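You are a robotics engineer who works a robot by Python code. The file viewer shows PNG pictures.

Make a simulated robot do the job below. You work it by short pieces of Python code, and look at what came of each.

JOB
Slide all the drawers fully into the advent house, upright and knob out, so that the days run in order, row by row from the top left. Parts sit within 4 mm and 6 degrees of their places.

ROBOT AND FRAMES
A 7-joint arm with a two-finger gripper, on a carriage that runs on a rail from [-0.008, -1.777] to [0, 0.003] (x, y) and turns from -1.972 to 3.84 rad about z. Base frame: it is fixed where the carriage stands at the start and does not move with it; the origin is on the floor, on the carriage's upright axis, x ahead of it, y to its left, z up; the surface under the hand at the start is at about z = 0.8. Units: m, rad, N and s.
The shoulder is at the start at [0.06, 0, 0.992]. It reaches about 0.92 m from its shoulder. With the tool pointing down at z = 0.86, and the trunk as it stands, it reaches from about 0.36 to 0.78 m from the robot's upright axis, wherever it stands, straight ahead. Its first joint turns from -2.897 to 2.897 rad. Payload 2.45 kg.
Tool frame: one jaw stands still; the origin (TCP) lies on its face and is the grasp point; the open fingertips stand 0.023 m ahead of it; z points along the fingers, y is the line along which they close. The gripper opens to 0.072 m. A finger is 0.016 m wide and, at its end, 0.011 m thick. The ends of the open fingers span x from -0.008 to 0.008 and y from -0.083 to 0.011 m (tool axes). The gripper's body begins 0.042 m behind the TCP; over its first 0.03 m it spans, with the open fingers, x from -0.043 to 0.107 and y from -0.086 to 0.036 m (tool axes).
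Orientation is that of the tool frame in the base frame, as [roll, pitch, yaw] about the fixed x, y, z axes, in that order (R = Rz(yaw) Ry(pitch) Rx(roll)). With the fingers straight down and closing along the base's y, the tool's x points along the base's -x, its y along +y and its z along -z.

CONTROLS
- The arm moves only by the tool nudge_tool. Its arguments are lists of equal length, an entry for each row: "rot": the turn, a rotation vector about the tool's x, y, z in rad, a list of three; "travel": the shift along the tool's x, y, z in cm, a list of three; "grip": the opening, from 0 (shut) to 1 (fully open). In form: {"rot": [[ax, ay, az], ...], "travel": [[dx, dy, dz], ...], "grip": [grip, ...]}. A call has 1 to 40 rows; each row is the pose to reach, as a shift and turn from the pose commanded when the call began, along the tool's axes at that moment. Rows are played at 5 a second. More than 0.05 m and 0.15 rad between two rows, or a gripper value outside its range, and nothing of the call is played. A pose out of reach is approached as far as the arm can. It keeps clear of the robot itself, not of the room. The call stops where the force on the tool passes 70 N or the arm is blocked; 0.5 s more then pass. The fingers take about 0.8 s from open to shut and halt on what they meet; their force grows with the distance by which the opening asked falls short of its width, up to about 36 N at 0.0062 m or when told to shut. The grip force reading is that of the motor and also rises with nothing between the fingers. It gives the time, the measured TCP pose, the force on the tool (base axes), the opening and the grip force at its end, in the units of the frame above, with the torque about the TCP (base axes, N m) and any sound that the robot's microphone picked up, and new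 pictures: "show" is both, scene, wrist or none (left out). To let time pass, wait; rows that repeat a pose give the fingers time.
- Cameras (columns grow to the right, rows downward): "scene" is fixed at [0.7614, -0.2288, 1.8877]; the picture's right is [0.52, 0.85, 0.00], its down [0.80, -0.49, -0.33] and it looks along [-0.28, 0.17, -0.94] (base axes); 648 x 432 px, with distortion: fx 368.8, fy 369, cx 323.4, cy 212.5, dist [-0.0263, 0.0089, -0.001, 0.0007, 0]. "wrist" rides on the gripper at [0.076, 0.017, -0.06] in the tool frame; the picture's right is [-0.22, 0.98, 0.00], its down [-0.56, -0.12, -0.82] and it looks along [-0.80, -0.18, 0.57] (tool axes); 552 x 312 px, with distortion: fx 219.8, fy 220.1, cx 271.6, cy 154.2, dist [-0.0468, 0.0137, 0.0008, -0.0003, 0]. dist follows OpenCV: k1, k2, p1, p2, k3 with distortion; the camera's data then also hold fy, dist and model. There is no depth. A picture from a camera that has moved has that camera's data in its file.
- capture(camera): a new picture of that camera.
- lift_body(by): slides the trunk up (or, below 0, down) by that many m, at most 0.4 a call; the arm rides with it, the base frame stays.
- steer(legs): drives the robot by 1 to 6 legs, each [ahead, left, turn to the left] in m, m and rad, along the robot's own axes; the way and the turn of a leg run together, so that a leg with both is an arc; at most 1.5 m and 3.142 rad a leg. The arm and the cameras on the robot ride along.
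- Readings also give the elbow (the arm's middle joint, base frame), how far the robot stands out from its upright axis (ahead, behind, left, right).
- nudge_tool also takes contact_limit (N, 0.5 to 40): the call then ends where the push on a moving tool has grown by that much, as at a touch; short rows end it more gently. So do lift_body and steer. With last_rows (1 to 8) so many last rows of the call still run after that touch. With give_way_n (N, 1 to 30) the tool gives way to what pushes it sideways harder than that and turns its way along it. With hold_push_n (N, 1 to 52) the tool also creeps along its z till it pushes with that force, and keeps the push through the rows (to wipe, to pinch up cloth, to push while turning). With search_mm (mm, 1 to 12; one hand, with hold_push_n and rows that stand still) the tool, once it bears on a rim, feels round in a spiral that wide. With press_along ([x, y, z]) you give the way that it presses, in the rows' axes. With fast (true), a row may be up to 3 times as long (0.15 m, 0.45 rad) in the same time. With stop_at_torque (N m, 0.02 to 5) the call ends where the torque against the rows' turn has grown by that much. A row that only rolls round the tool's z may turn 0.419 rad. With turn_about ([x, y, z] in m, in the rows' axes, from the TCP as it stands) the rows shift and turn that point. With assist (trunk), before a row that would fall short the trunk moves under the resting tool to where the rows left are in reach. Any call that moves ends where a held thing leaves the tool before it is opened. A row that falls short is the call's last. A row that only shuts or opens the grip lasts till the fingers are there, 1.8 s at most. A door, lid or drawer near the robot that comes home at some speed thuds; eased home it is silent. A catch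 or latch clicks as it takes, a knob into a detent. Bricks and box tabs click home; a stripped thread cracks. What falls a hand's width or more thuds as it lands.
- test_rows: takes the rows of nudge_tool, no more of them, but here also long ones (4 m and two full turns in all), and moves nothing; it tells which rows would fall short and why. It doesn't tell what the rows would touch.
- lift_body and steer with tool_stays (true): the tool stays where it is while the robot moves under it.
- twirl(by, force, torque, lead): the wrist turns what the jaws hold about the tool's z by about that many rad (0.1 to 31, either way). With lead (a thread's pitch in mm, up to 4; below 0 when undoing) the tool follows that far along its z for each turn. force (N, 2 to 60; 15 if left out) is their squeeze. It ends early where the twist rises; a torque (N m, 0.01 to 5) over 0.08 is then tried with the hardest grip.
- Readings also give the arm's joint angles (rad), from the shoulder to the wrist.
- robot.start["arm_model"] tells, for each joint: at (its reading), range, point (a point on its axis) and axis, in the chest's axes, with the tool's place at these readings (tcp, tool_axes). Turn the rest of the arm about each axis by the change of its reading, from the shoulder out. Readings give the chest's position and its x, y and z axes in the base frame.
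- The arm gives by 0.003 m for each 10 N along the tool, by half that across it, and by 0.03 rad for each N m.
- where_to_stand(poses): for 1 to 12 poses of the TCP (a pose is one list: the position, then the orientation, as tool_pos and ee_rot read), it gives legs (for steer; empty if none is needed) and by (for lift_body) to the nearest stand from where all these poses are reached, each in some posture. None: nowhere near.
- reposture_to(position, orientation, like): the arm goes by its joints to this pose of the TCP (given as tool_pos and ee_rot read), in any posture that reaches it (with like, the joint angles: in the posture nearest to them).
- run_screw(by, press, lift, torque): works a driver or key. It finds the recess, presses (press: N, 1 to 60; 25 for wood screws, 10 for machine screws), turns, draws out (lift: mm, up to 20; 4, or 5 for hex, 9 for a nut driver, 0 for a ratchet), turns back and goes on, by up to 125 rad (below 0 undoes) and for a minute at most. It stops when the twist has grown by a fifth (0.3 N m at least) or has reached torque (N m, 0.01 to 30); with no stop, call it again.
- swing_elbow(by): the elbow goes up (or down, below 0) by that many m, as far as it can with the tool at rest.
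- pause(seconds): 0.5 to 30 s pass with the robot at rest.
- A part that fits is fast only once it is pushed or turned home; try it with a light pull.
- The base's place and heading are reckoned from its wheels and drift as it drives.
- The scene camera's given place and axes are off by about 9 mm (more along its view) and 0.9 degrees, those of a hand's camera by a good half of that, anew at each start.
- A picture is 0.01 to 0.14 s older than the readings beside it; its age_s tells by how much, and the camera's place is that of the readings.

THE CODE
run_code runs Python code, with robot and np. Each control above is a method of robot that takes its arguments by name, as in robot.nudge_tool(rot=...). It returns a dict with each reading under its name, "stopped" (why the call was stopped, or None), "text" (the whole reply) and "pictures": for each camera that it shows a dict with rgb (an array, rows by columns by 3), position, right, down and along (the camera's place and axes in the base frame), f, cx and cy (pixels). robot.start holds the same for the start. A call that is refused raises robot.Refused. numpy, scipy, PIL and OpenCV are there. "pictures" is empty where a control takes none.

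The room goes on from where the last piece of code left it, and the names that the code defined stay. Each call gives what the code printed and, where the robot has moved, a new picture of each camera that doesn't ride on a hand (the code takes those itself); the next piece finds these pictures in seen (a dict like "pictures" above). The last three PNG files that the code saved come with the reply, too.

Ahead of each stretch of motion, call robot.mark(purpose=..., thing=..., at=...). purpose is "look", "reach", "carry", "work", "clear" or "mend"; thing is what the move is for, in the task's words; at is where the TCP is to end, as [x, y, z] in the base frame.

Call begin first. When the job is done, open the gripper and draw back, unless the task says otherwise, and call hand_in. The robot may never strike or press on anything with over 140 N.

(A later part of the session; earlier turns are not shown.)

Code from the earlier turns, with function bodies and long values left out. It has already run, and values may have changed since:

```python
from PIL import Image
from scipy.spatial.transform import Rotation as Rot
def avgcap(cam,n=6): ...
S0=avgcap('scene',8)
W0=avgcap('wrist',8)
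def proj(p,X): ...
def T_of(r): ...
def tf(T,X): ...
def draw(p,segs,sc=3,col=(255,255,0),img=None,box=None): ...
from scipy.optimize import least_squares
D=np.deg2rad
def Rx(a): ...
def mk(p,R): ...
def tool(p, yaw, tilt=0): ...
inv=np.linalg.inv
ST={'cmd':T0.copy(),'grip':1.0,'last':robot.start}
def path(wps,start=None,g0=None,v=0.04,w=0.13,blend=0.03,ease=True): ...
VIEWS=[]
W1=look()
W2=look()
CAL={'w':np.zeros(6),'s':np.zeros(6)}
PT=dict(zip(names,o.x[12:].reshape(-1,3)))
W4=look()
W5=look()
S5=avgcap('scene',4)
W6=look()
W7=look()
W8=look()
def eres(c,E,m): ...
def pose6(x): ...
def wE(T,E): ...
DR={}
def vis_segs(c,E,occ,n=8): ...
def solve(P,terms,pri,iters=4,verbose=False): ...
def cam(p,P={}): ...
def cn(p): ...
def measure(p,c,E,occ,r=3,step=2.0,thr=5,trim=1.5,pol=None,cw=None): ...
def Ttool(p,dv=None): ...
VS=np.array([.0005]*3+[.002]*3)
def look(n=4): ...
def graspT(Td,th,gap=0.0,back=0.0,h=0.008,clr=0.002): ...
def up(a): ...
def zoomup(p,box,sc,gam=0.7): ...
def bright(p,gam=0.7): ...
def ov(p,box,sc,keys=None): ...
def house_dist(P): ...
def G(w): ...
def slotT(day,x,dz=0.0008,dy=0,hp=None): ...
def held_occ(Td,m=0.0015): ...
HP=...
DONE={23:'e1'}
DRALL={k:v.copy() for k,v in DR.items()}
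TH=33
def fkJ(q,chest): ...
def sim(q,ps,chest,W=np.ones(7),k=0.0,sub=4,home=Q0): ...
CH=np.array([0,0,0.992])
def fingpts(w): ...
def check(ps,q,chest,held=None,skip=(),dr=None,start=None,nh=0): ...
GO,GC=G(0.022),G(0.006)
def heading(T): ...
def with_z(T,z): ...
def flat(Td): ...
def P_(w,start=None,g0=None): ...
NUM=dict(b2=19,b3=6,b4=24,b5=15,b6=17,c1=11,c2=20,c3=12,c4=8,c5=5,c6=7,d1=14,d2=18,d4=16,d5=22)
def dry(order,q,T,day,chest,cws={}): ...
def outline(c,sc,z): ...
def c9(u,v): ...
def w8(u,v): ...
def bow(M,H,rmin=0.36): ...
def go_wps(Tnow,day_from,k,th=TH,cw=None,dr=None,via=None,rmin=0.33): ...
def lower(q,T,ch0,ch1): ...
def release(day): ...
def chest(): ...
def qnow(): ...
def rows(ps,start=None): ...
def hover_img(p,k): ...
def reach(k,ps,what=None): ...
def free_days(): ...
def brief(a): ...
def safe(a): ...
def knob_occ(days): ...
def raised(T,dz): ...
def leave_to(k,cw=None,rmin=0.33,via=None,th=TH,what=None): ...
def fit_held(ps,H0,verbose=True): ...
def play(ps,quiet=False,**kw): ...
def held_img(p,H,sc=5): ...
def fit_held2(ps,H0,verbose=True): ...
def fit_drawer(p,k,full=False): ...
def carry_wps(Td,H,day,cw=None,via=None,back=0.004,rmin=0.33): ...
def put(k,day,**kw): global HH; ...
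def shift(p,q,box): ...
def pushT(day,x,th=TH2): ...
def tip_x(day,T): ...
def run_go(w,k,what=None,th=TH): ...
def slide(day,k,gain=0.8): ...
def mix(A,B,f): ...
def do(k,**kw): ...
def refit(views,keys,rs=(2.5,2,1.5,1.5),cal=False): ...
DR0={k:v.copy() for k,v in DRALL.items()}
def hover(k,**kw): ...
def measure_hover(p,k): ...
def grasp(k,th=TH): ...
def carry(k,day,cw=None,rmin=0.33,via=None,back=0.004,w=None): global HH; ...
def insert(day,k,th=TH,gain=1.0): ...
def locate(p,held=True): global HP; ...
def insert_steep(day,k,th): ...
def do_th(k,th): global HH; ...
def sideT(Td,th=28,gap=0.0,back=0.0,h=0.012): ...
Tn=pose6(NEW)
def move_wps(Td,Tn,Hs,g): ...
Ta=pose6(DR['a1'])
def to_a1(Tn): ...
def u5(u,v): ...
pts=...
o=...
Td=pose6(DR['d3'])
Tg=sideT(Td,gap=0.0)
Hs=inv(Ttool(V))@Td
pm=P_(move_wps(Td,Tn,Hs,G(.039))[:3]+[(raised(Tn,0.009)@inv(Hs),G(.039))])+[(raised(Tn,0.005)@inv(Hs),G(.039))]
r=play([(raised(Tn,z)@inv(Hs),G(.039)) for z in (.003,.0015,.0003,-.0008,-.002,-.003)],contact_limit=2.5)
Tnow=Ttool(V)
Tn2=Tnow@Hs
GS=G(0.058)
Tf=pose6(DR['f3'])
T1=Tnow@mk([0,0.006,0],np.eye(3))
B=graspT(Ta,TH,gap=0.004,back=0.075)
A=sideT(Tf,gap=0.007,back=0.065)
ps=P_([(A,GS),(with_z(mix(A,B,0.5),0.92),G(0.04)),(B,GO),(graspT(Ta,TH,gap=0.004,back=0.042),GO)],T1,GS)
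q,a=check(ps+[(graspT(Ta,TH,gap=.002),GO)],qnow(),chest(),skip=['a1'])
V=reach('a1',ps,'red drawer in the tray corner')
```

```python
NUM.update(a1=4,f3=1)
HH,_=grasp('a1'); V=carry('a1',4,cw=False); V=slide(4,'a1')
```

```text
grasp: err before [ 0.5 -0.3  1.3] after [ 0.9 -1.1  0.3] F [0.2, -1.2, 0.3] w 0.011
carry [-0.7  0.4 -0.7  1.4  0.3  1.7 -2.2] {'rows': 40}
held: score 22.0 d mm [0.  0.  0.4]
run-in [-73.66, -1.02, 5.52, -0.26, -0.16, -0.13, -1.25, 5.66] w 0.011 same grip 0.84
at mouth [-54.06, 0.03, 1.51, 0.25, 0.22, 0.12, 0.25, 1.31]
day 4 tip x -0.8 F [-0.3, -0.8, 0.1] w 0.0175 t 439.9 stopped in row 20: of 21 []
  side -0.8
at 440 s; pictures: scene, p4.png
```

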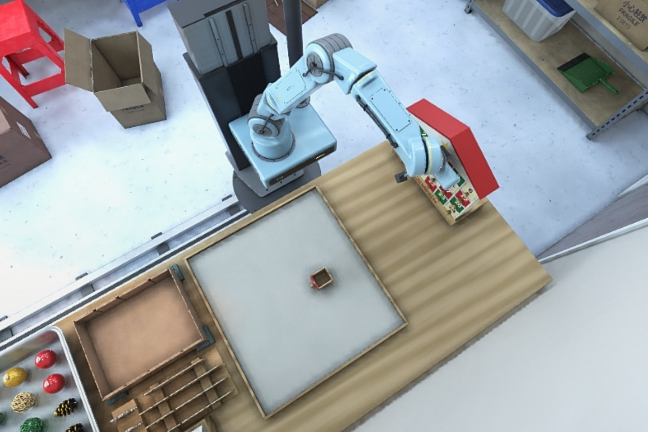

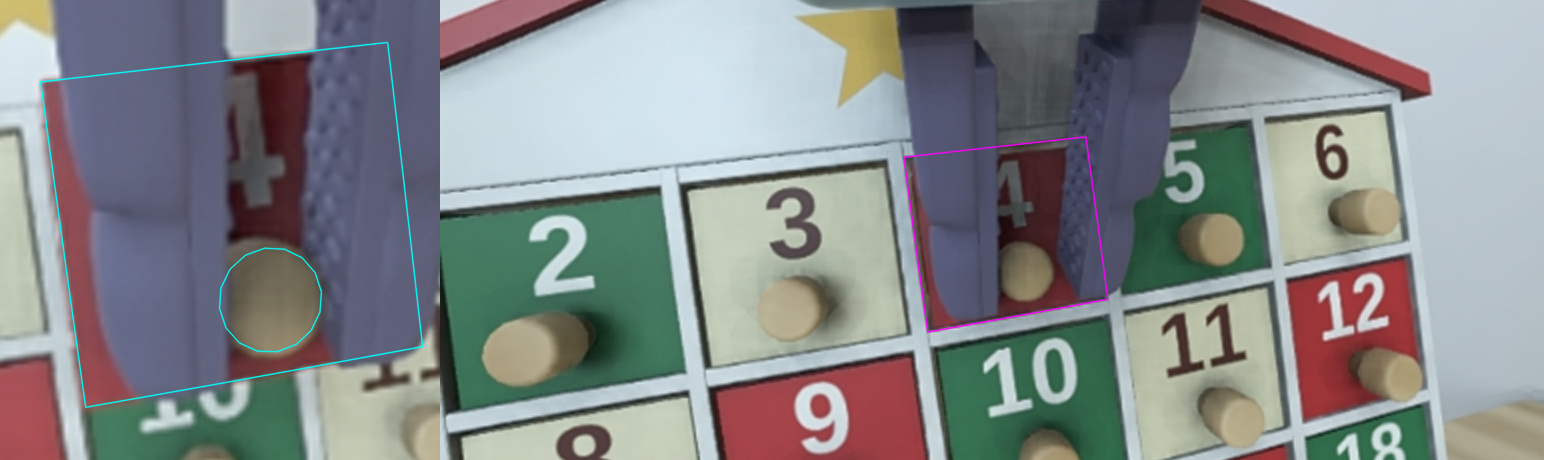

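```python
V=hover('f3'); Image.fromarray(zoomup(V,(0,0,552,312),3,0.8)).save('b.png')
```

```text
go f3 [ 0.2  0.8 -0.6  1.2  0.2  1.9 -3. ] {'lim': (-0.07, 'j7'), 'rows': 15}
Traceback (most recent call last):
  File "code76", line 2, in <module>
    V=hover('f3'); Image.fromarray(zoomup(V,(0,0,552,312),3,0.8)).save('b.png')
  File "code61", line 6, in hover
    p=leave_to(k,**kw); return measure_hover(p,k)
  File "code43", line 12, in leave_to
    return run_go(go_wps(ST['cmd'],ST['day'],k,th=th,cw=cw,rmin=rmin,via=via),k,what,th)
  File "code55", line 26, in run_go
    ps=P_(w); q,a=check(ps[1:]+[(graspT(pose6(DR[k]),th,gap=0.002),GO)],qnow(),chest(),skip=[k]); print('go',k,q.round(1),brief(a)); assert safe(a)
                                                                                                                                            ~~~~^^^
AssertionError
at 440 s; pictures: none, as the robot has not moved
```

```python
w=go_wps(ST['cmd'],4,'f3'); ps=P_(w); Td=pose6(DR['f3']); Tg=graspT(Td,TH); H=inv(Tg)@Td
pc=P_(carry_wps(Td,H,1),Tg,GC)
print(robot.test_rows(**rows(ps+[(Tg,GO)]+pc+[(slotT(1,0)@inv(H),GC)]))['text'],len(ps)+len(pc)); print(ST['last']['joint angles'],ST['last']['elbow'])
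Q=sim(qnow(),ps+[(Tg,GO)]+pc,chest()); print(Q[::3].round(2))
```

```text
every row is in reach 30
[-0.759, 0.468, -0.658, 1.384, 0.436, 1.641, -2.096] [0.229, 0.1263, 1.181]
[[-0.74  0.45 -0.66  1.41  0.41  1.65 -2.12]
 [-0.55  0.43 -0.67  1.5   0.31  1.73 -2.36]
 [-0.3   0.49 -0.65  1.49  0.25  1.84 -2.64]
 [-0.03  0.61 -0.61  1.37  0.17  1.97 -2.88]
 [ 0.24  0.78 -0.53  1.11  0.06  2.15 -3.06]
 [ 0.18  0.84 -0.56  1.24  0.22  1.95 -3.04]
 [ 0.14  0.71 -0.57  1.26  0.12  2.04 -3.  ]
 [-0.12  0.47 -0.65  1.59  0.18  1.85 -2.85]
 [-0.41  0.24 -0.68  1.81  0.22  1.66 -2.57]
 [-0.66  0.03 -0.59  1.92  0.21  1.46 -2.16]
 [-0.79  0.01 -0.47  1.9   0.25  1.32 -1.87]]
at 440 s; pictures: scene
```

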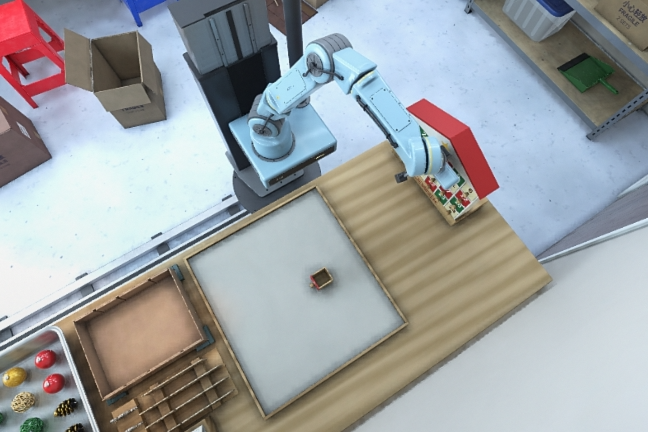

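```python
def safe(a): return all(a[n][0]>0.003 or (n=='fing' and a[n][1]=='house' and a[n][0]>0) for n in('cam','body','fing','held') if n in a) and all(a[n][0]>0.015 for n in('upper','fore','wrist')) and (a['lim'][0]>0.03 or (a['lim'][1]=='j7' and a['lim'][0]>-0.15)) and a['elb']>0.45
V=hover('f3'); print(V['q']); Image.fromarray(zoomup(V,(0,0,552,312),3,0.8)).save('b.png')
```

```text
go f3 [ 0.2  0.8 -0.6  1.2  0.2  1.9 -3. ] {'lim': (-0.07, 'j7'), 'rows': 15}
f3 moved mm [-1.7  3.   0.1] deg [0. 0. 0.] n 83 res 0.18 out 0.01 dv [ 0.3 -0.   0.3  0.3  0.3 -0.1]
  multi-view: d mm [ 0.1 -0.3] yaw -0.16 sd 0.57 views 2 dv [ 0.5 -0.2  0.2  0.3  0.7  0. ]
[0.447, 0.768, -0.108, 1.157, -0.04, 1.883, -2.815]
at 443 s; pictures: scene, h.png, b.png
```

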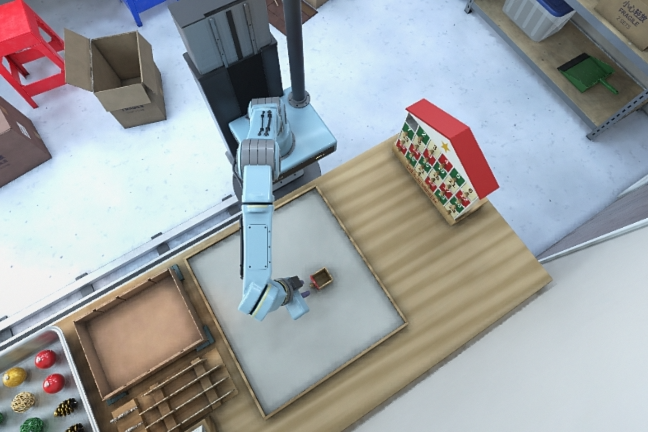

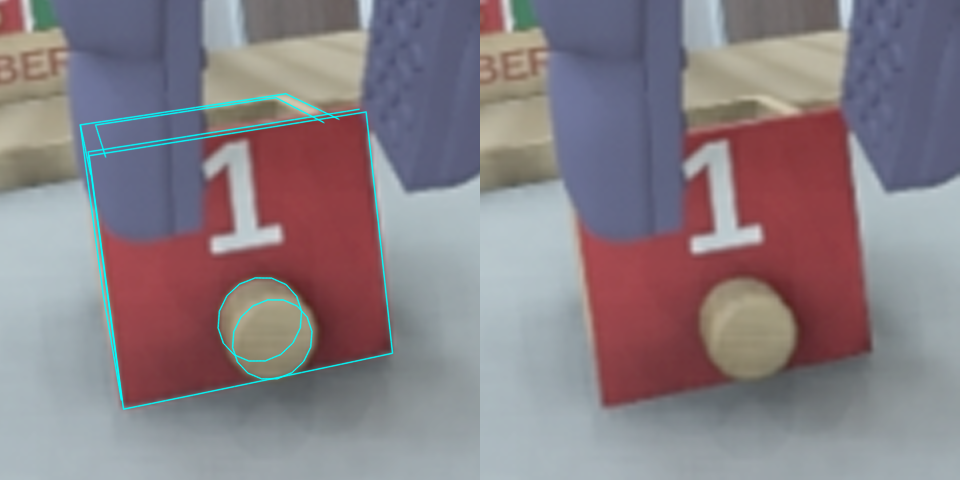

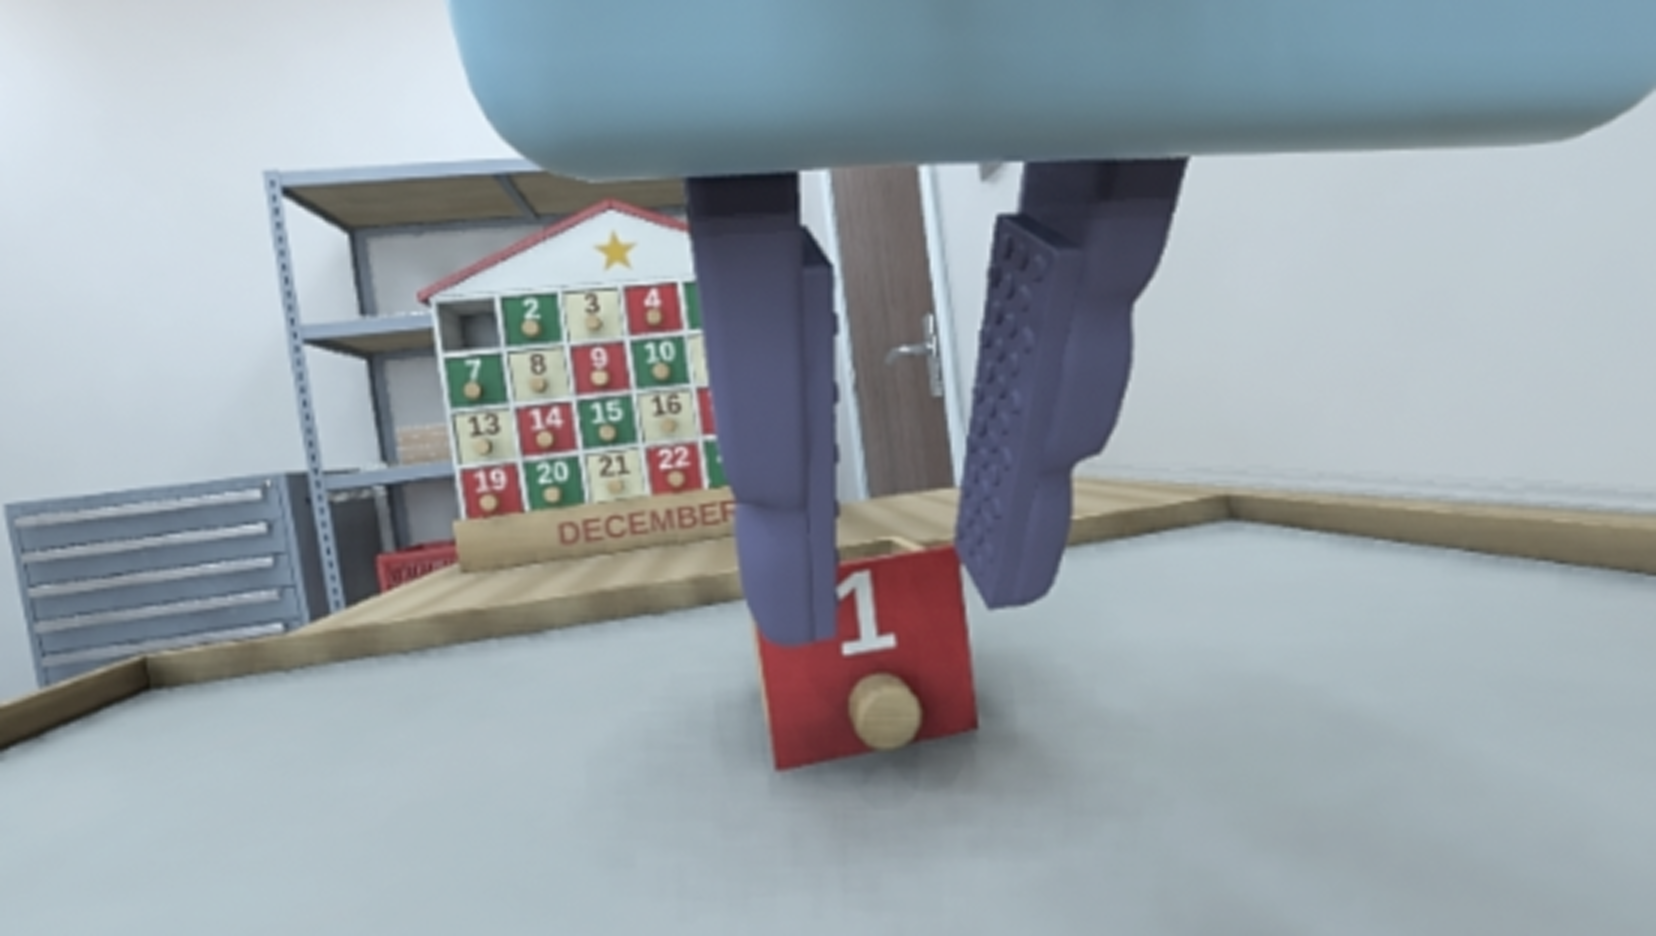

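```python
V=put('f3',1); print(sorted(DONE),HP.round(4)); VM1=VIEWS[-3]
Image.fromarray(zoomup(VM1,(140,60,552,312),4,0.85)).save('b.png')
```

```text
grasp: err before [1.3 0.2 2.8] after [ 0.  -0.7  0.3] F [0.4, -0.3, -0.3] w 0.011
carry [-0.2  0.   0.1  1.9  0.2  1.3 -1.9] {'rows': 17}
held: score 22.6 d mm [ 0.    0.15 -0.4 ]
run-in [-73.22, 1.05, 2.19, 0.17, 0.04, -0.31, 1.21, 2.16] w 0.011 same grip 0.92
at mouth [-56.23, -0.22, 2.84, 0.21, -0.19, 0.08, -0.04, 3.0]
day 1 tip x -28.5 F [1.9, 0.1, -0.4] w 0.011 t 453.8 stopped in row 11: of 22 []
  held at [-25.78, 1.55, 2.66, -0.02, -0.15, 0.05, 1.54, 2.79]
day 1 tip x -0.8 F [0.0, -0.6, 0.1] w 0.0173 t 456.7 stopped in row 12: of 13 []
  side -0.0
[1, 2, 3, 4, 5, 6, 7, 8, 9, 10, 11, 12, 13, 14, 15, 16, 17, 18, 19, 20, 21, 22, 23, 24] [5.3220e-01 2.9920e-01 8.4410e-01 1.5788e+00 9.0000e-04 2.2000e-03]
at 457 s; pictures: scene, p1.png, b.png
```

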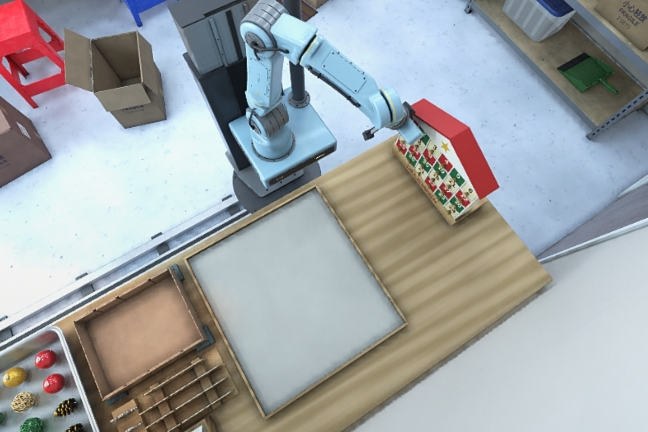

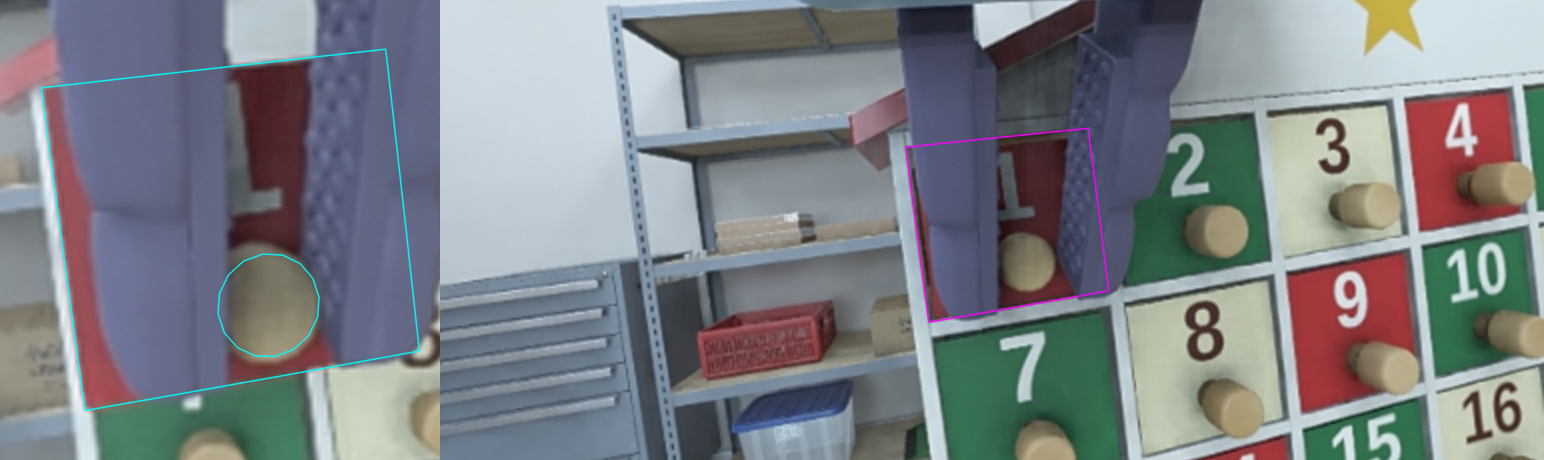

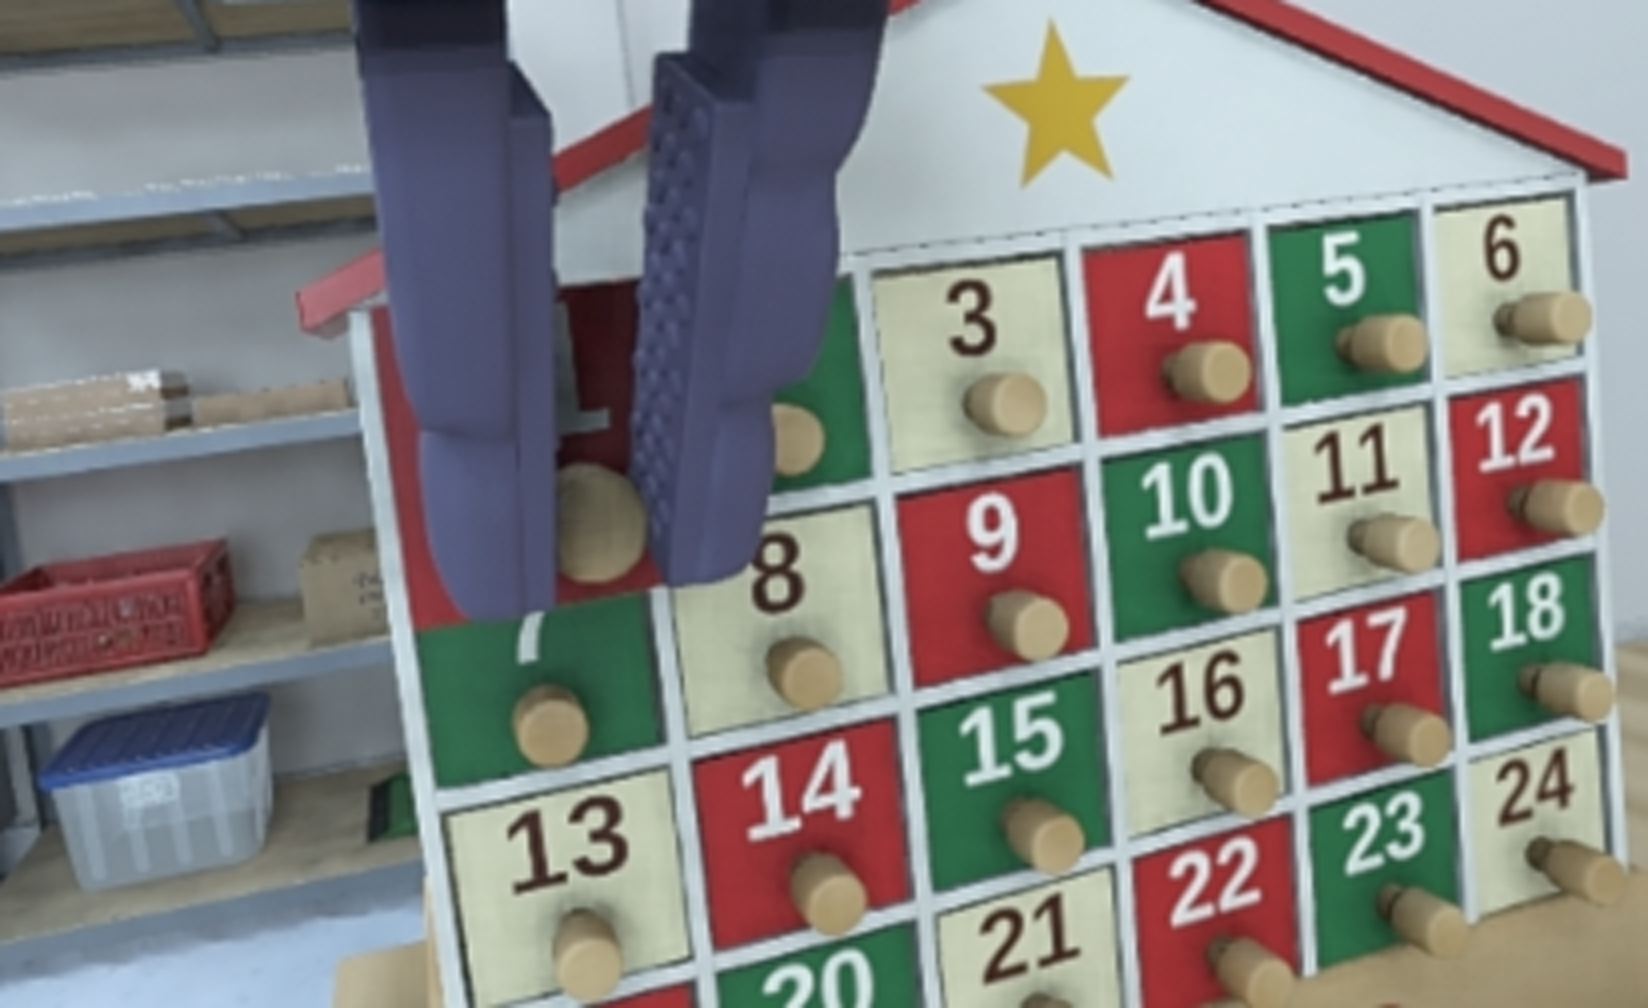

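```python
RK=['xf','xk','zr','ye','ze','xbk','bw','xw','yw']; RG=dict(xf=-0.004,xk=0.059,zr=0.251,ye=0.163,ze=0.184,xbk=0.131,bw=0.158,xw=0.055,yw=0.152)
def roof_edges(g):
    E=[]
    for s in(1,-1):
        for x in(g['xf'],g['xk']): E.append(([x,0,g['zr']],[x,s*g['ye'],g['ze']]))
        E.append(([g['xf'],s*g['ye'],g['ze']],[g['xk'],s*g['ye'],g['ze']]))
        E.append(([g['xw'],s*g['yw'],0.003],[g['xw'],s*g['yw'],0.17])); E.append(([0,s*g['yw'],0.003],[0,s*g['yw'],0.17]))
        E.append(([0.003,s*g['yw'],0],[g['xw'],s*g['yw'],0]))
    E.append(([g['xw'],-g['yw'],0],[g['xw'],g['yw'],0])); E.append(([g['xf'],0,g['zr']],[g['xk'],0,g['zr']]))
    return np.array(E,float)
def hocc(hp):
    T=pose6(hp); o=[(T,[0,-.152,0],[.055,.152,.185])]; a=np.arctan2(RG['zr']-RG['ze'],RG['ye']); l=np.hypot(RG['zr']-RG['ze'],RG['ye'])
    for s in(1,-1): o.append((T@mk([0,0,RG['zr']],Rx(-s*a)),[RG['xf']+.001,min(0,s*l)+.001,-.006],[RG['xk']-.001,max(0,s*l)-.001,-.001]))
    return o+[(T,[0,-.08,.18],[.055,.08,.213])]
def hp_from(rb,yaw): return np.array([rb[0]-0.059*np.cos(yaw),rb[1]-0.059*np.sin(yaw),0.844,yaw,0,0])
HPS={'p0':hp_from(PT['ridb'],D(171.7)),'p1':hp_from(PT['ridb']+[0.0143,0.0962,0],D(171.7)),'now':np.array([*HP[:4],0,0])}
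SN=avgcap('scene',10); cur=VIEWS[-1]; Vf=[p for p in VIEWS if 'keys' in p][-1]
sets={'p0':[S0,W0,W1,W2],'p1':[S5,W4,W5,W6],'now':[SN,VIEWS[19],VIEWS[37],VM1]}
def armocc(p):
    q,ch={id(S5):(W5['q'],CH),id(SN):(cur['q'],chest())}.get(id(p),(None,None))
    if q is None: return []
    T,J,Pp=fkJ(q,ch); return [(T,[-.05,-.095,-.26],[.04,.045,.028]),(mk(Pp[5],np.eye(3)),[-.07]*3,[.07]*3)]
for r_ in (4,3,2,1.5,1.5):
    P={k:v.copy() for k,v in HPS.items()}; P['g']=np.array([RG[k] for k in RK]); P['cs']=CAL['s'].copy()
    pri={k:(v.copy(),np.array([.01,.01,0,.05,0,0])) for k,v in HPS.items()}; pri['now']=(np.array([*HP[:4],0,0]),np.array([.0005,.0005,0,.002,0,0])); pri['g']=(P['g'].copy(),0.003); pri['cs']=(np.array([-0.0012,0.0099,0.0005,0.0097,0.0144,0.0015]),np.array([.002]*3+[.002]*3)); terms=[]
    for k,vs in sets.items():
        for p in vs:
            if 'Tn' in p: P[p['id']]=p['dv'].copy(); pri[p['id']]=(0,VS*1.4)
            occ=hocc(HPS[k])+armocc(p)+(held_occ(Ttool(p)@HH,0.003) if k=='now' and 'Tn' in p else [])
            m=measure(p,cam(p),wE(pose6(HPS[k]),roof_edges(RG)),occ,r=r_*(1 if 'Tn' not in p else 1.5),step=3,thr=10)
            if m is not None: terms.append((cn(p)+[k,'g'],(lambda P,p=p,k=k,m=m:eres(cam(p,P),wE(pose6(P[k]),roof_edges(dict(zip(RK,P['g'])))),m)/(0.5 if 'Tn' not in p else 1.0)),1.0))
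    P,C=solve(P,terms,pri,2); HPS={k:P[k] for k in HPS}; RG=dict(zip(RK,P['g'])); CAL['s']=P['cs']
    for vs in sets.values():
        for p in vs:
            if 'Tn' in p: p['dv']=P[p['id']]
for k in HPS: print(k,HPS[k][:2].round(4),np.rad2deg(HPS[k][3]).round(2),C[k][:2].round(4))
print({k:round(float(v),4) for k,v in RG.items()},CAL['s'].round(4)); print('shove',np.linalg.norm(HPS['p1'][:2]-HPS['p0'][:2]))
ims=[draw(cam(p),vis_segs(cam(p),wE(pose6(HPS[k]),roof_edges(RG)),hocc(HPS[k])),4,col=(0,255,255))[90*4:250*4,y0*4:(y0+145)*4] for k,p,y0 in(('p0',S0,350),('p1',S5,380),('now',SN,370))]
Image.fromarray(np.hstack(ims)).save('a.png')
```

```text
p0 [0.6128 0.2143] 171.43 [0.0005 0.0004]
p1 [0.6271 0.3104] 171.4 [0.0005 0.0005]
now [0.5313 0.2993] 90.46 [0.0003 0.0004]
{'xf': -0.0056, 'xk': 0.0603, 'zr': 0.2523, 'ye': 0.1616, 'ze': 0.1858, 'xbk': 0.131, 'bw': 0.158, 'xw': 0.0554, 'yw': 0.1521} [-0.002   0.0082 -0.0049  0.0091  0.0161  0.0032]
shove 0.09717261759971775
at 457 s; pictures: a.png
```

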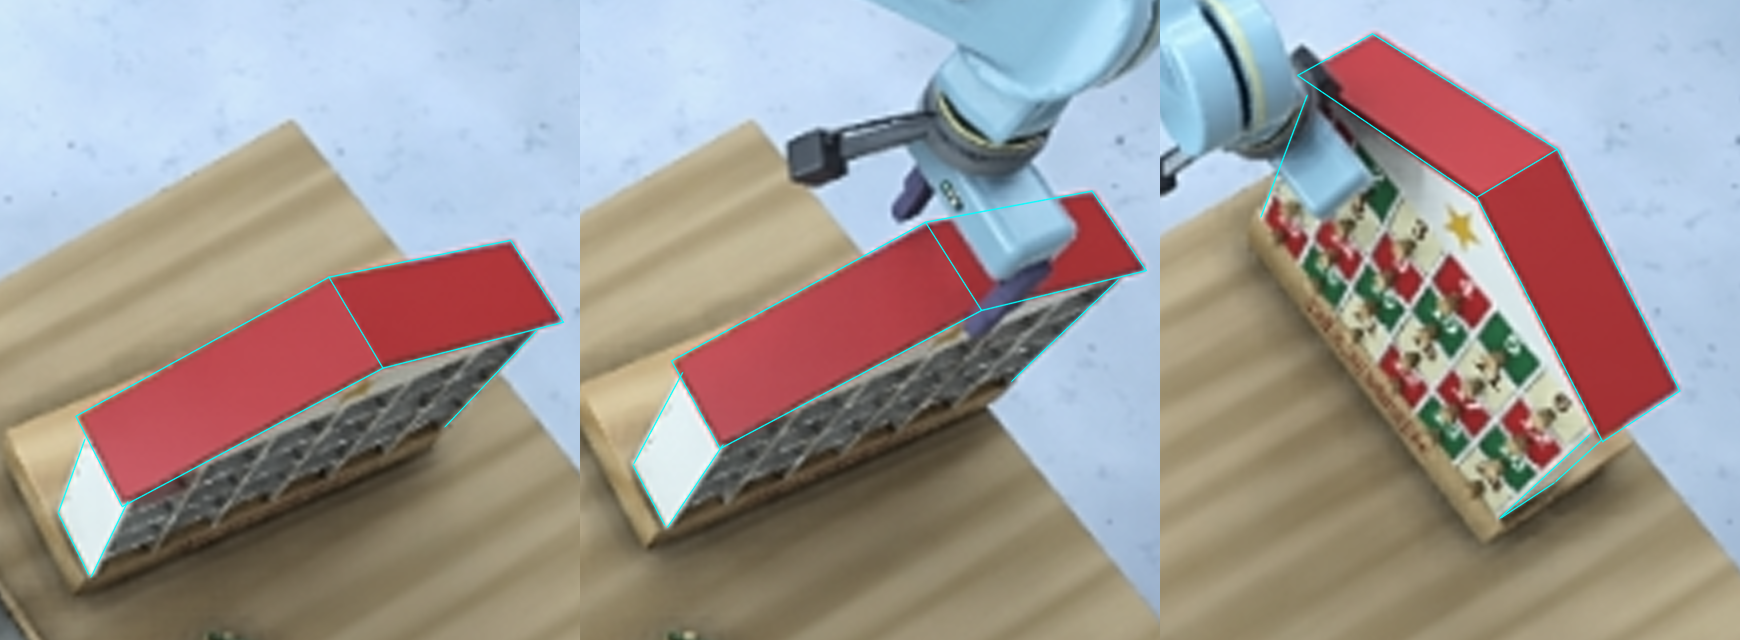

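```python
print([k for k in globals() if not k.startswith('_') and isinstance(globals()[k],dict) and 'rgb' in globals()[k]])
from PIL import Image
def crop_show(p,hp,name,sc=4,box=(260,40,560,300)):
    c=cam(p); c['rgb']=bright(p,0.8)
    E=roof_edges(RG); T=pose6(hp); Ew=E@T[:3,:3].T+T[:3,3]
    a=draw(c,Ew,sc,col=(255,0,255))
    a=np.array(a)
    return a
try:
    a=crop_show(SN,HP,'x',sc=2)
    Image.fromarray(a).save('now.png')
    a=crop_show(robot.start['pictures']['scene'],HPS['p0'],'x',sc=2); Image.fromarray(a).save('p0.png')
    a=crop_show(S5,HPS['p1'],'x',sc=2); Image.fromarray(a).save('p1.png')
except Exception as e:
    import traceback; traceback.print_exc()
```

```text
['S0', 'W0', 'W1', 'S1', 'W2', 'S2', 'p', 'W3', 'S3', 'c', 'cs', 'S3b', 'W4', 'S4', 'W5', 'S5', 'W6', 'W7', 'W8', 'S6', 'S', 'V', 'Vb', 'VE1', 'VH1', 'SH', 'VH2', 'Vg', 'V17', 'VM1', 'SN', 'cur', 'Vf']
at 457 s; pictures: now.png, p0.png, p1.png
```

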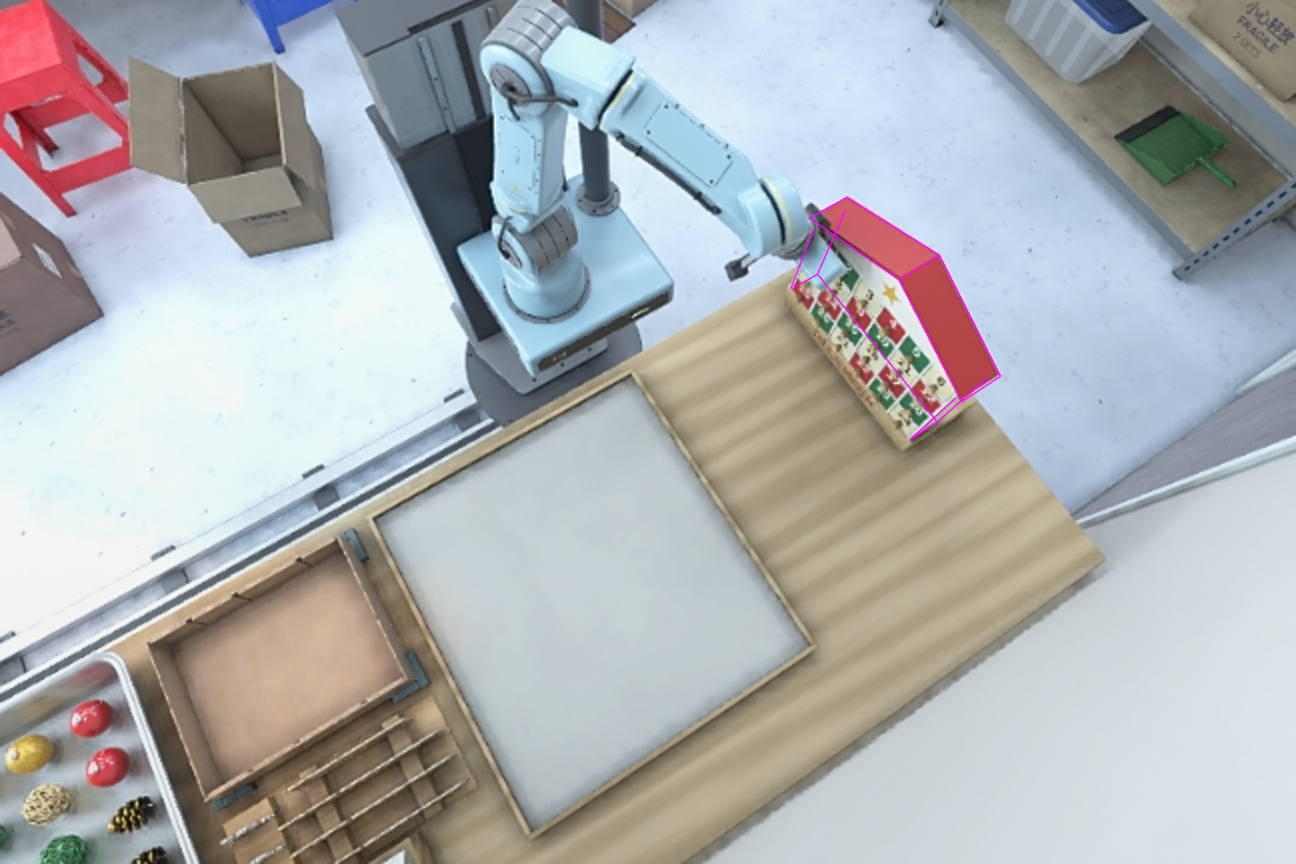

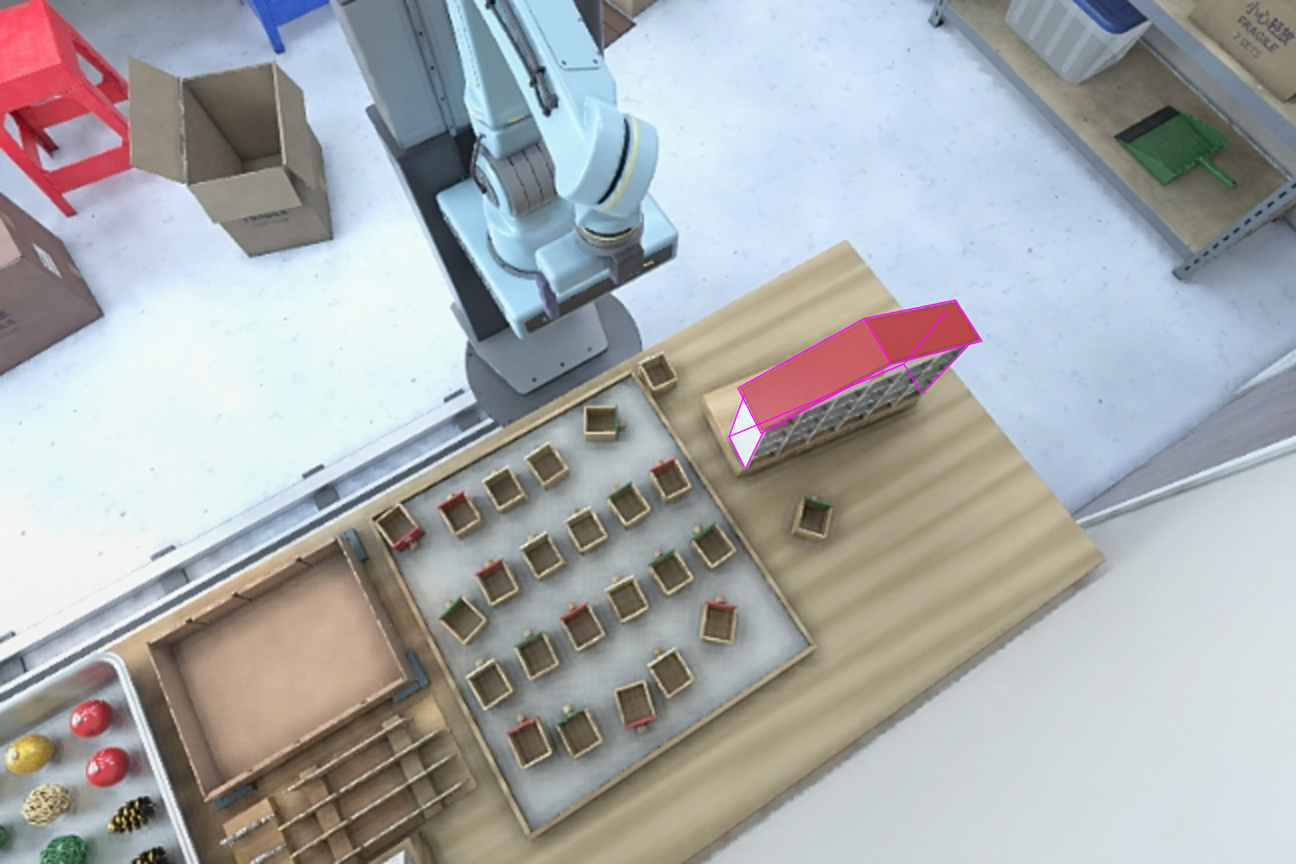

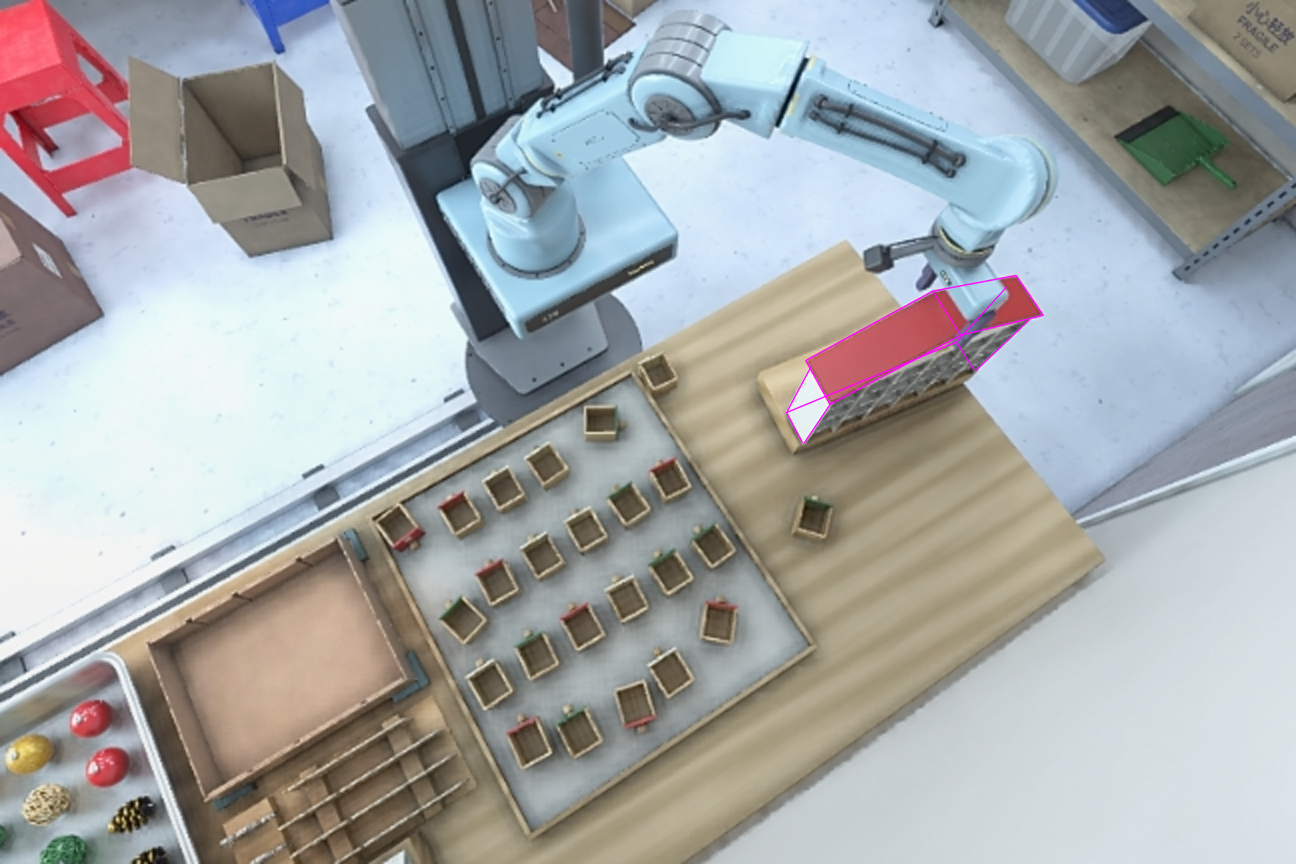

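```python
Tn=ST['cmd'].copy(); HPn=HP.copy(); Th=pose6(HP)
Y=np.array([0,1.,0])
A=Tn.copy(); A[:3,3]+=[0,-0.014,0.001]
B=tool(Tn[:3,3]+[0.012,-0.06,0.012],82,30)
ps1=P_([(A,ST['grip']),(B,G(0.028))])
q1,a=check(ps1,qnow(),chest()); print(q1.round(2),a)
LIFT=0.14
B2=raised(B,LIFT); ch2=chest()+[0,0,LIFT]
# clearance in the lift
for dz in np.linspace(0,LIFT,8):
    print(round(dz,3),check([(raised(B,dz),G(0.028))],q1,chest()+[0,0,dz])[1])
xm=(RG['xf']+RG['xk'])/2
pg=(Th@np.array([xm+0.0361,0,RG['zr'],1]))[:3]; print('ridge',pg)
hov=tool([pg[0],pg[1],1.130],np.degrees(HP[3])-90)
mid=mix(B2,hov,0.62); mid[2,3]=1.160
ps2=P_([(mid,1.0),(raised(hov,0.012),1.0),(hov,1.0)],start=B2,g0=G(0.028))
q2,a=check(ps2,q1,ch2); print(q2.round(2),a)
for n,v in zip(['W5','W6','W7','W8'],[W5,W6,W7,W8]):
    print(n,v['T'][:3,3].round(4),np.degrees(Rot.from_matrix(v['T'][:3,:3]).as_euler('xyz')).round(2),v['w'],v.get('q'))
HT=HPS['p0']*0.495+HPS['p1']*0.505; print(HT)
Tg=with_z(hov,1.078); Hrel=inv(Tg)@pose6([*HP[:4],0,0]); Tend=pose6(HT)@inv(Hrel); print(Tend)
ps3=path([(Tg,0.7),(raised(Tg,0.02),0.7),(raised(Tend,0.02),0.7),(Tend,0.7)],start=hov,g0=1,v=0.012,w=0.075)
Q=sim(q2,ps3,ch2); print(Q[::4].round(2))
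Image.fromarray(np.hstack([W5['rgb'],W6['rgb']])).save('w56.png')
Image.fromarray(np.hstack([W7['rgb'],W8['rgb']])).save('w78.png')
```

```text
[-0.15  0.01  0.21  1.87  0.18  1.25 -1.63] {'cam': (0.113, 'house'), 'body': (0.034, 'house'), 'fing': (0.015, 'house'), 'upper': (0.21, 'table'), 'fore': (0.12, 'roof'), 'wrist': (0.1, 'roof'), 'lim': (0.69, 'j4'), 'elb': 1.87, 'j6': 1.2, 'dq': 0.08, 'rows': 3}
0.0 {'cam': (0.155, 'house'), 'body': (0.071, 'house'), 'fing': (0.061, 'house'), 'upper': (0.21, 'table'), 'fore': (0.156, 'roof'), 'wrist': (0.136, 'roof'), 'lim': (0.7, 'j4'), 'elb': 1.87, 'j6': 1.25, 'dq': 0.0, 'rows': 1}
0.02 {'cam': (0.161, 'house'), 'body': (0.082, 'house'), 'fing': (0.061, 'house'), 'upper': (0.213, 'table'), 'fore': (0.167, 'roof'), 'wrist': (0.147, 'roof'), 'lim': (0.7, 'j4'), 'elb': 1.87, 'j6': 1.25, 'dq': 0.0, 'rows': 1}
0.04 {'cam': (0.163, 'house'), 'body': (0.096, 'house'), 'fing': (0.061, 'house'), 'upper': (0.217, 'table'), 'fore': (0.18, 'roof'), 'wrist': (0.16, 'roof'), 'lim': (0.7, 'j4'), 'elb': 1.87, 'j6': 1.25, 'dq': 0.0, 'rows': 1}
0.06 {'cam': (0.166, 'house'), 'body': (0.112, 'house'), 'fing': (0.064, 'house'), 'upper': (0.223, 'table'), 'fore': (0.193, 'roof'), 'wrist': (0.173, 'roof'), 'lim': (0.7, 'j4'), 'elb': 1.87, 'j6': 1.25, 'dq': 0.0, 'rows': 1}
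0.08 {'cam': (0.171, 'house'), 'body': (0.13, 'house'), 'fing': (0.073, 'house'), 'upper': (0.23, 'table'), 'fore': (0.207, 'roof'), 'wrist': (0.187, 'roof'), 'lim': (0.7, 'j4'), 'elb': 1.87, 'j6': 1.25, 'dq': 0.0, 'rows': 1}
0.1 {'cam': (0.179, 'house'), 'body': (0.147, 'house'), 'fing': (0.085, 'house'), 'upper': (0.238, 'table'), 'fore': (0.221, 'roof'), 'wrist': (0.201, 'roof'), 'lim': (0.7, 'j4'), 'elb': 1.87, 'j6': 1.25, 'dq': 0.0, 'rows': 1}
0.12 {'cam': (0.188, 'house'), 'body': (0.164, 'house'), 'fing': (0.101, 'house'), 'upper': (0.247, 'table'), 'fore': (0.236, 'roof'), 'wrist': (0.216, 'roof'), 'lim': (0.7, 'j4'), 'elb': 1.87, 'j6': 1.25, 'dq': 0.0, 'rows': 1}
0.14 {'cam': (0.199, 'house'), 'body': (0.182, 'house'), 'fing': (0.117, 'house'), 'upper': (0.257, 'table'), 'fore': (0.251, 'roof'), 'wrist': (0.231, 'roof'), 'lim': (0.7, 'j4'), 'elb': 1.87, 'j6': 1.25, 'dq': 0.0, 'rows': 1}
ridge [0.5322265  0.36289399 1.09633341]
[-0.64  0.63  0.04  0.95 -0.63  1.9   0.05] {'cam': (0.13, 'house'), 'body': (0.128, 'house'), 'fing': (0.063, 'house'), 'upper': (0.212, 'house'), 'fore': (0.144, 'roof'), 'wrist': (0.124, 'roof'), 'lim': (0.72, 'j4'), 'elb': 0.94, 'j6': 1.2, 'dq': 0.22, 'rows': 13}
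W5 [0.5632 0.3031 1.1276] [-179.97    0.23  -98.15] 0.0722 [-0.435, 0.606, 0.208, 1.075, -0.663, 1.77, -1.361]
W6 [0.5683 0.3198 1.0785] [179.79   0.23 -98.61] 0.0722 [-0.447, 0.654, 0.216, 1.141, -0.614, 1.621, -1.26]
W7 [0.57   0.3206 1.0835] [179.45   0.29 -98.66] 0.063 [-0.449, 0.66, 0.216, 1.114, -0.623, 1.653, -1.276]
W8 [0.5303 0.3594 1.0816] [ 1.7968e+02  6.0000e-02 -1.7985e+02] 0.063 [-0.689, 0.621, -0.07, 1.183, -0.428, 1.593, 0.147]
[0.6200164  0.26279337 0.844      2.99170869 0.         0.        ]
[[-0.1493234  -0.98878841  0.          0.55711847]
 [-0.98878841  0.1493234   0.          0.2728491 ]
 [ 0.          0.         -1.          1.07787711]
 [ 0.          0.          0.          1.        ]]
[[-0.64  0.63  0.04  0.95 -0.63  1.89  0.05]
 [-0.63  0.63  0.05  1.05 -0.58  1.77  0.12]
 [-0.62  0.62  0.06  1.08 -0.57  1.73  0.07]
 [-0.56  0.6   0.12  1.1  -0.6   1.73 -0.2 ]
 [-0.49  0.59  0.18  1.14 -0.62  1.71 -0.49]
 [-0.43  0.57  0.23  1.17 -0.64  1.7  -0.79]
 [-0.36  0.56  0.29  1.2  -0.67  1.68 -1.09]
 [-0.31  0.56  0.33  1.24 -0.67  1.63 -1.27]]
at 457 s; pictures: w56.png, w78.png
```

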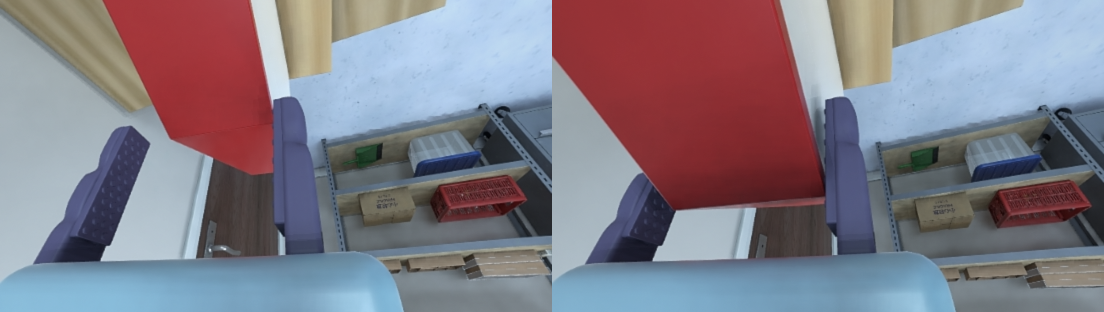

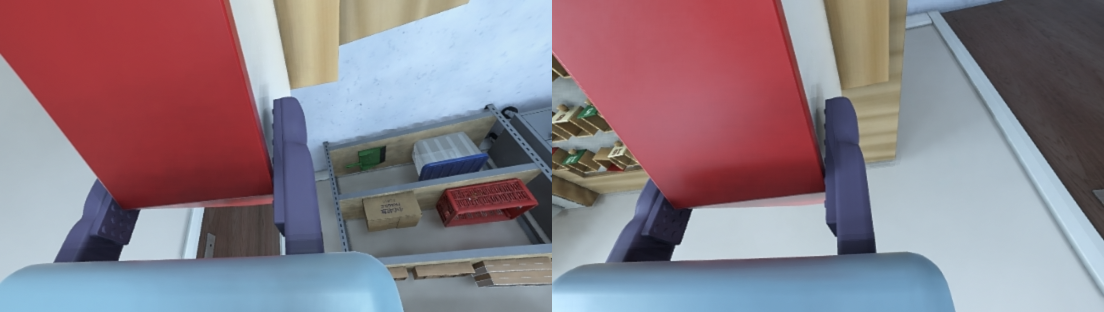

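```python
A=Tn.copy(); A[:3,3]+=[0,-0.016,0.0005]
B=tool(Tn[:3,3]+[0.014,-0.055,0.004],82,30)
ps1=path([(A,ST['grip']),(B,G(0.026))],v=0.025,w=0.1,blend=0.012)
robot.mark(purpose='clear',thing='drawer 1',at=B[:3,3].round(4).tolist())
r=play(ps1)
Va=look()
hov=tool([pg[0]-0.0008,pg[1],1.130],np.degrees(HP[3])-90)
robot.mark(purpose='reach',thing='advent house',at=hov[:3,3].round(4).tolist())
r=robot.lift_body(by=0.15); ST['last']=r; ST['cmd']=T_of(r); print(r['text'])
B2=ST['cmd'].copy()
mid=mix(B2,hov,0.7); mid[2,3]=1.156
ps2=P_([(mid,1.0),(raised(hov,0.012),1.0),(hov,1.0)])
q2,a=check(ps2,qnow(),chest()); print(q2.round(2),a)
print('roof clearance',min(house_dist(tf(T,fingpts(max(g*.0722,.011)))).min() for T,g in ps2))
if safe(a) and not r['stopped']:
    r=play(ps2)
    Vh=look(); Sh=avgcap('scene',6)
    Image.fromarray(np.vstack([up(Va['rgb']) if False else Va['rgb'],Vh['rgb']])).resize((1104,1248)).save('w.png')
```

```text
t 458.2 pos [0.4133, 0.2233, 1.0111] err mm [ 0.2  0.7 -1.1] F [-0.8, 0.9, 0.0] w 0.0264 gf 0.0 q [-0.155, 0.019, 0.222, 1.88, 0.194, 1.215, -1.614] 
time_s: 460.6
tool_pos: [0.4129, 0.2222, 1.161]
ee_rot: [3.139, 0.523, -1.712]
wrist_force: [-1.0, 0.0, -0.6]
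moment: [0.01, 0.01, 0.02]
width: 0.0264
gripper_force: 0.1
joint angles: [-0.187, 0.017, 0.188, 1.878, 0.192, 1.22, -1.616]
elbow: [0.1001, 0.0153, 1.3841]
trunk travel left (down, up): [-0.465, 0.125]
robot x, y, heading: [-0.0016, 0.0014, -0.001]
stands out: [0.489, 0.228, 0.242, 1.988]
chest position: [-0.0001, 0.0006, 0.9802]
chest axes: [[1.0, 0.0, 0.0001], [0.0, 1.0, 0.0], [-0.0001, 0.0, 1.0]]
[-0.66  0.63 -0.    0.98 -0.59  1.85  0.06] {'cam': (0.13, 'house'), 'body': (0.128, 'house'), 'fing': (0.063, 'house'), 'upper': (0.219, 'house'), 'fore': (0.144, 'roof'), 'wrist': (0.124, 'roof'), 'lim': (0.71, 'j4'), 'elb': 0.98, 'j6': 1.18, 'dq': 0.22, 'rows': 13}
roof clearance 0.008945540468077733
t 463.5 pos [0.5312, 0.3643, 1.1313] err mm [-0.2  1.4  1.3] F [-0.3, 0.2, 0.1] w 0.0721 gf 0.1 q [-0.651, 0.627, 0.014, 0.979, -0.597, 1.855, 0.066]
at 464 s; pictures: scene, w.png
```

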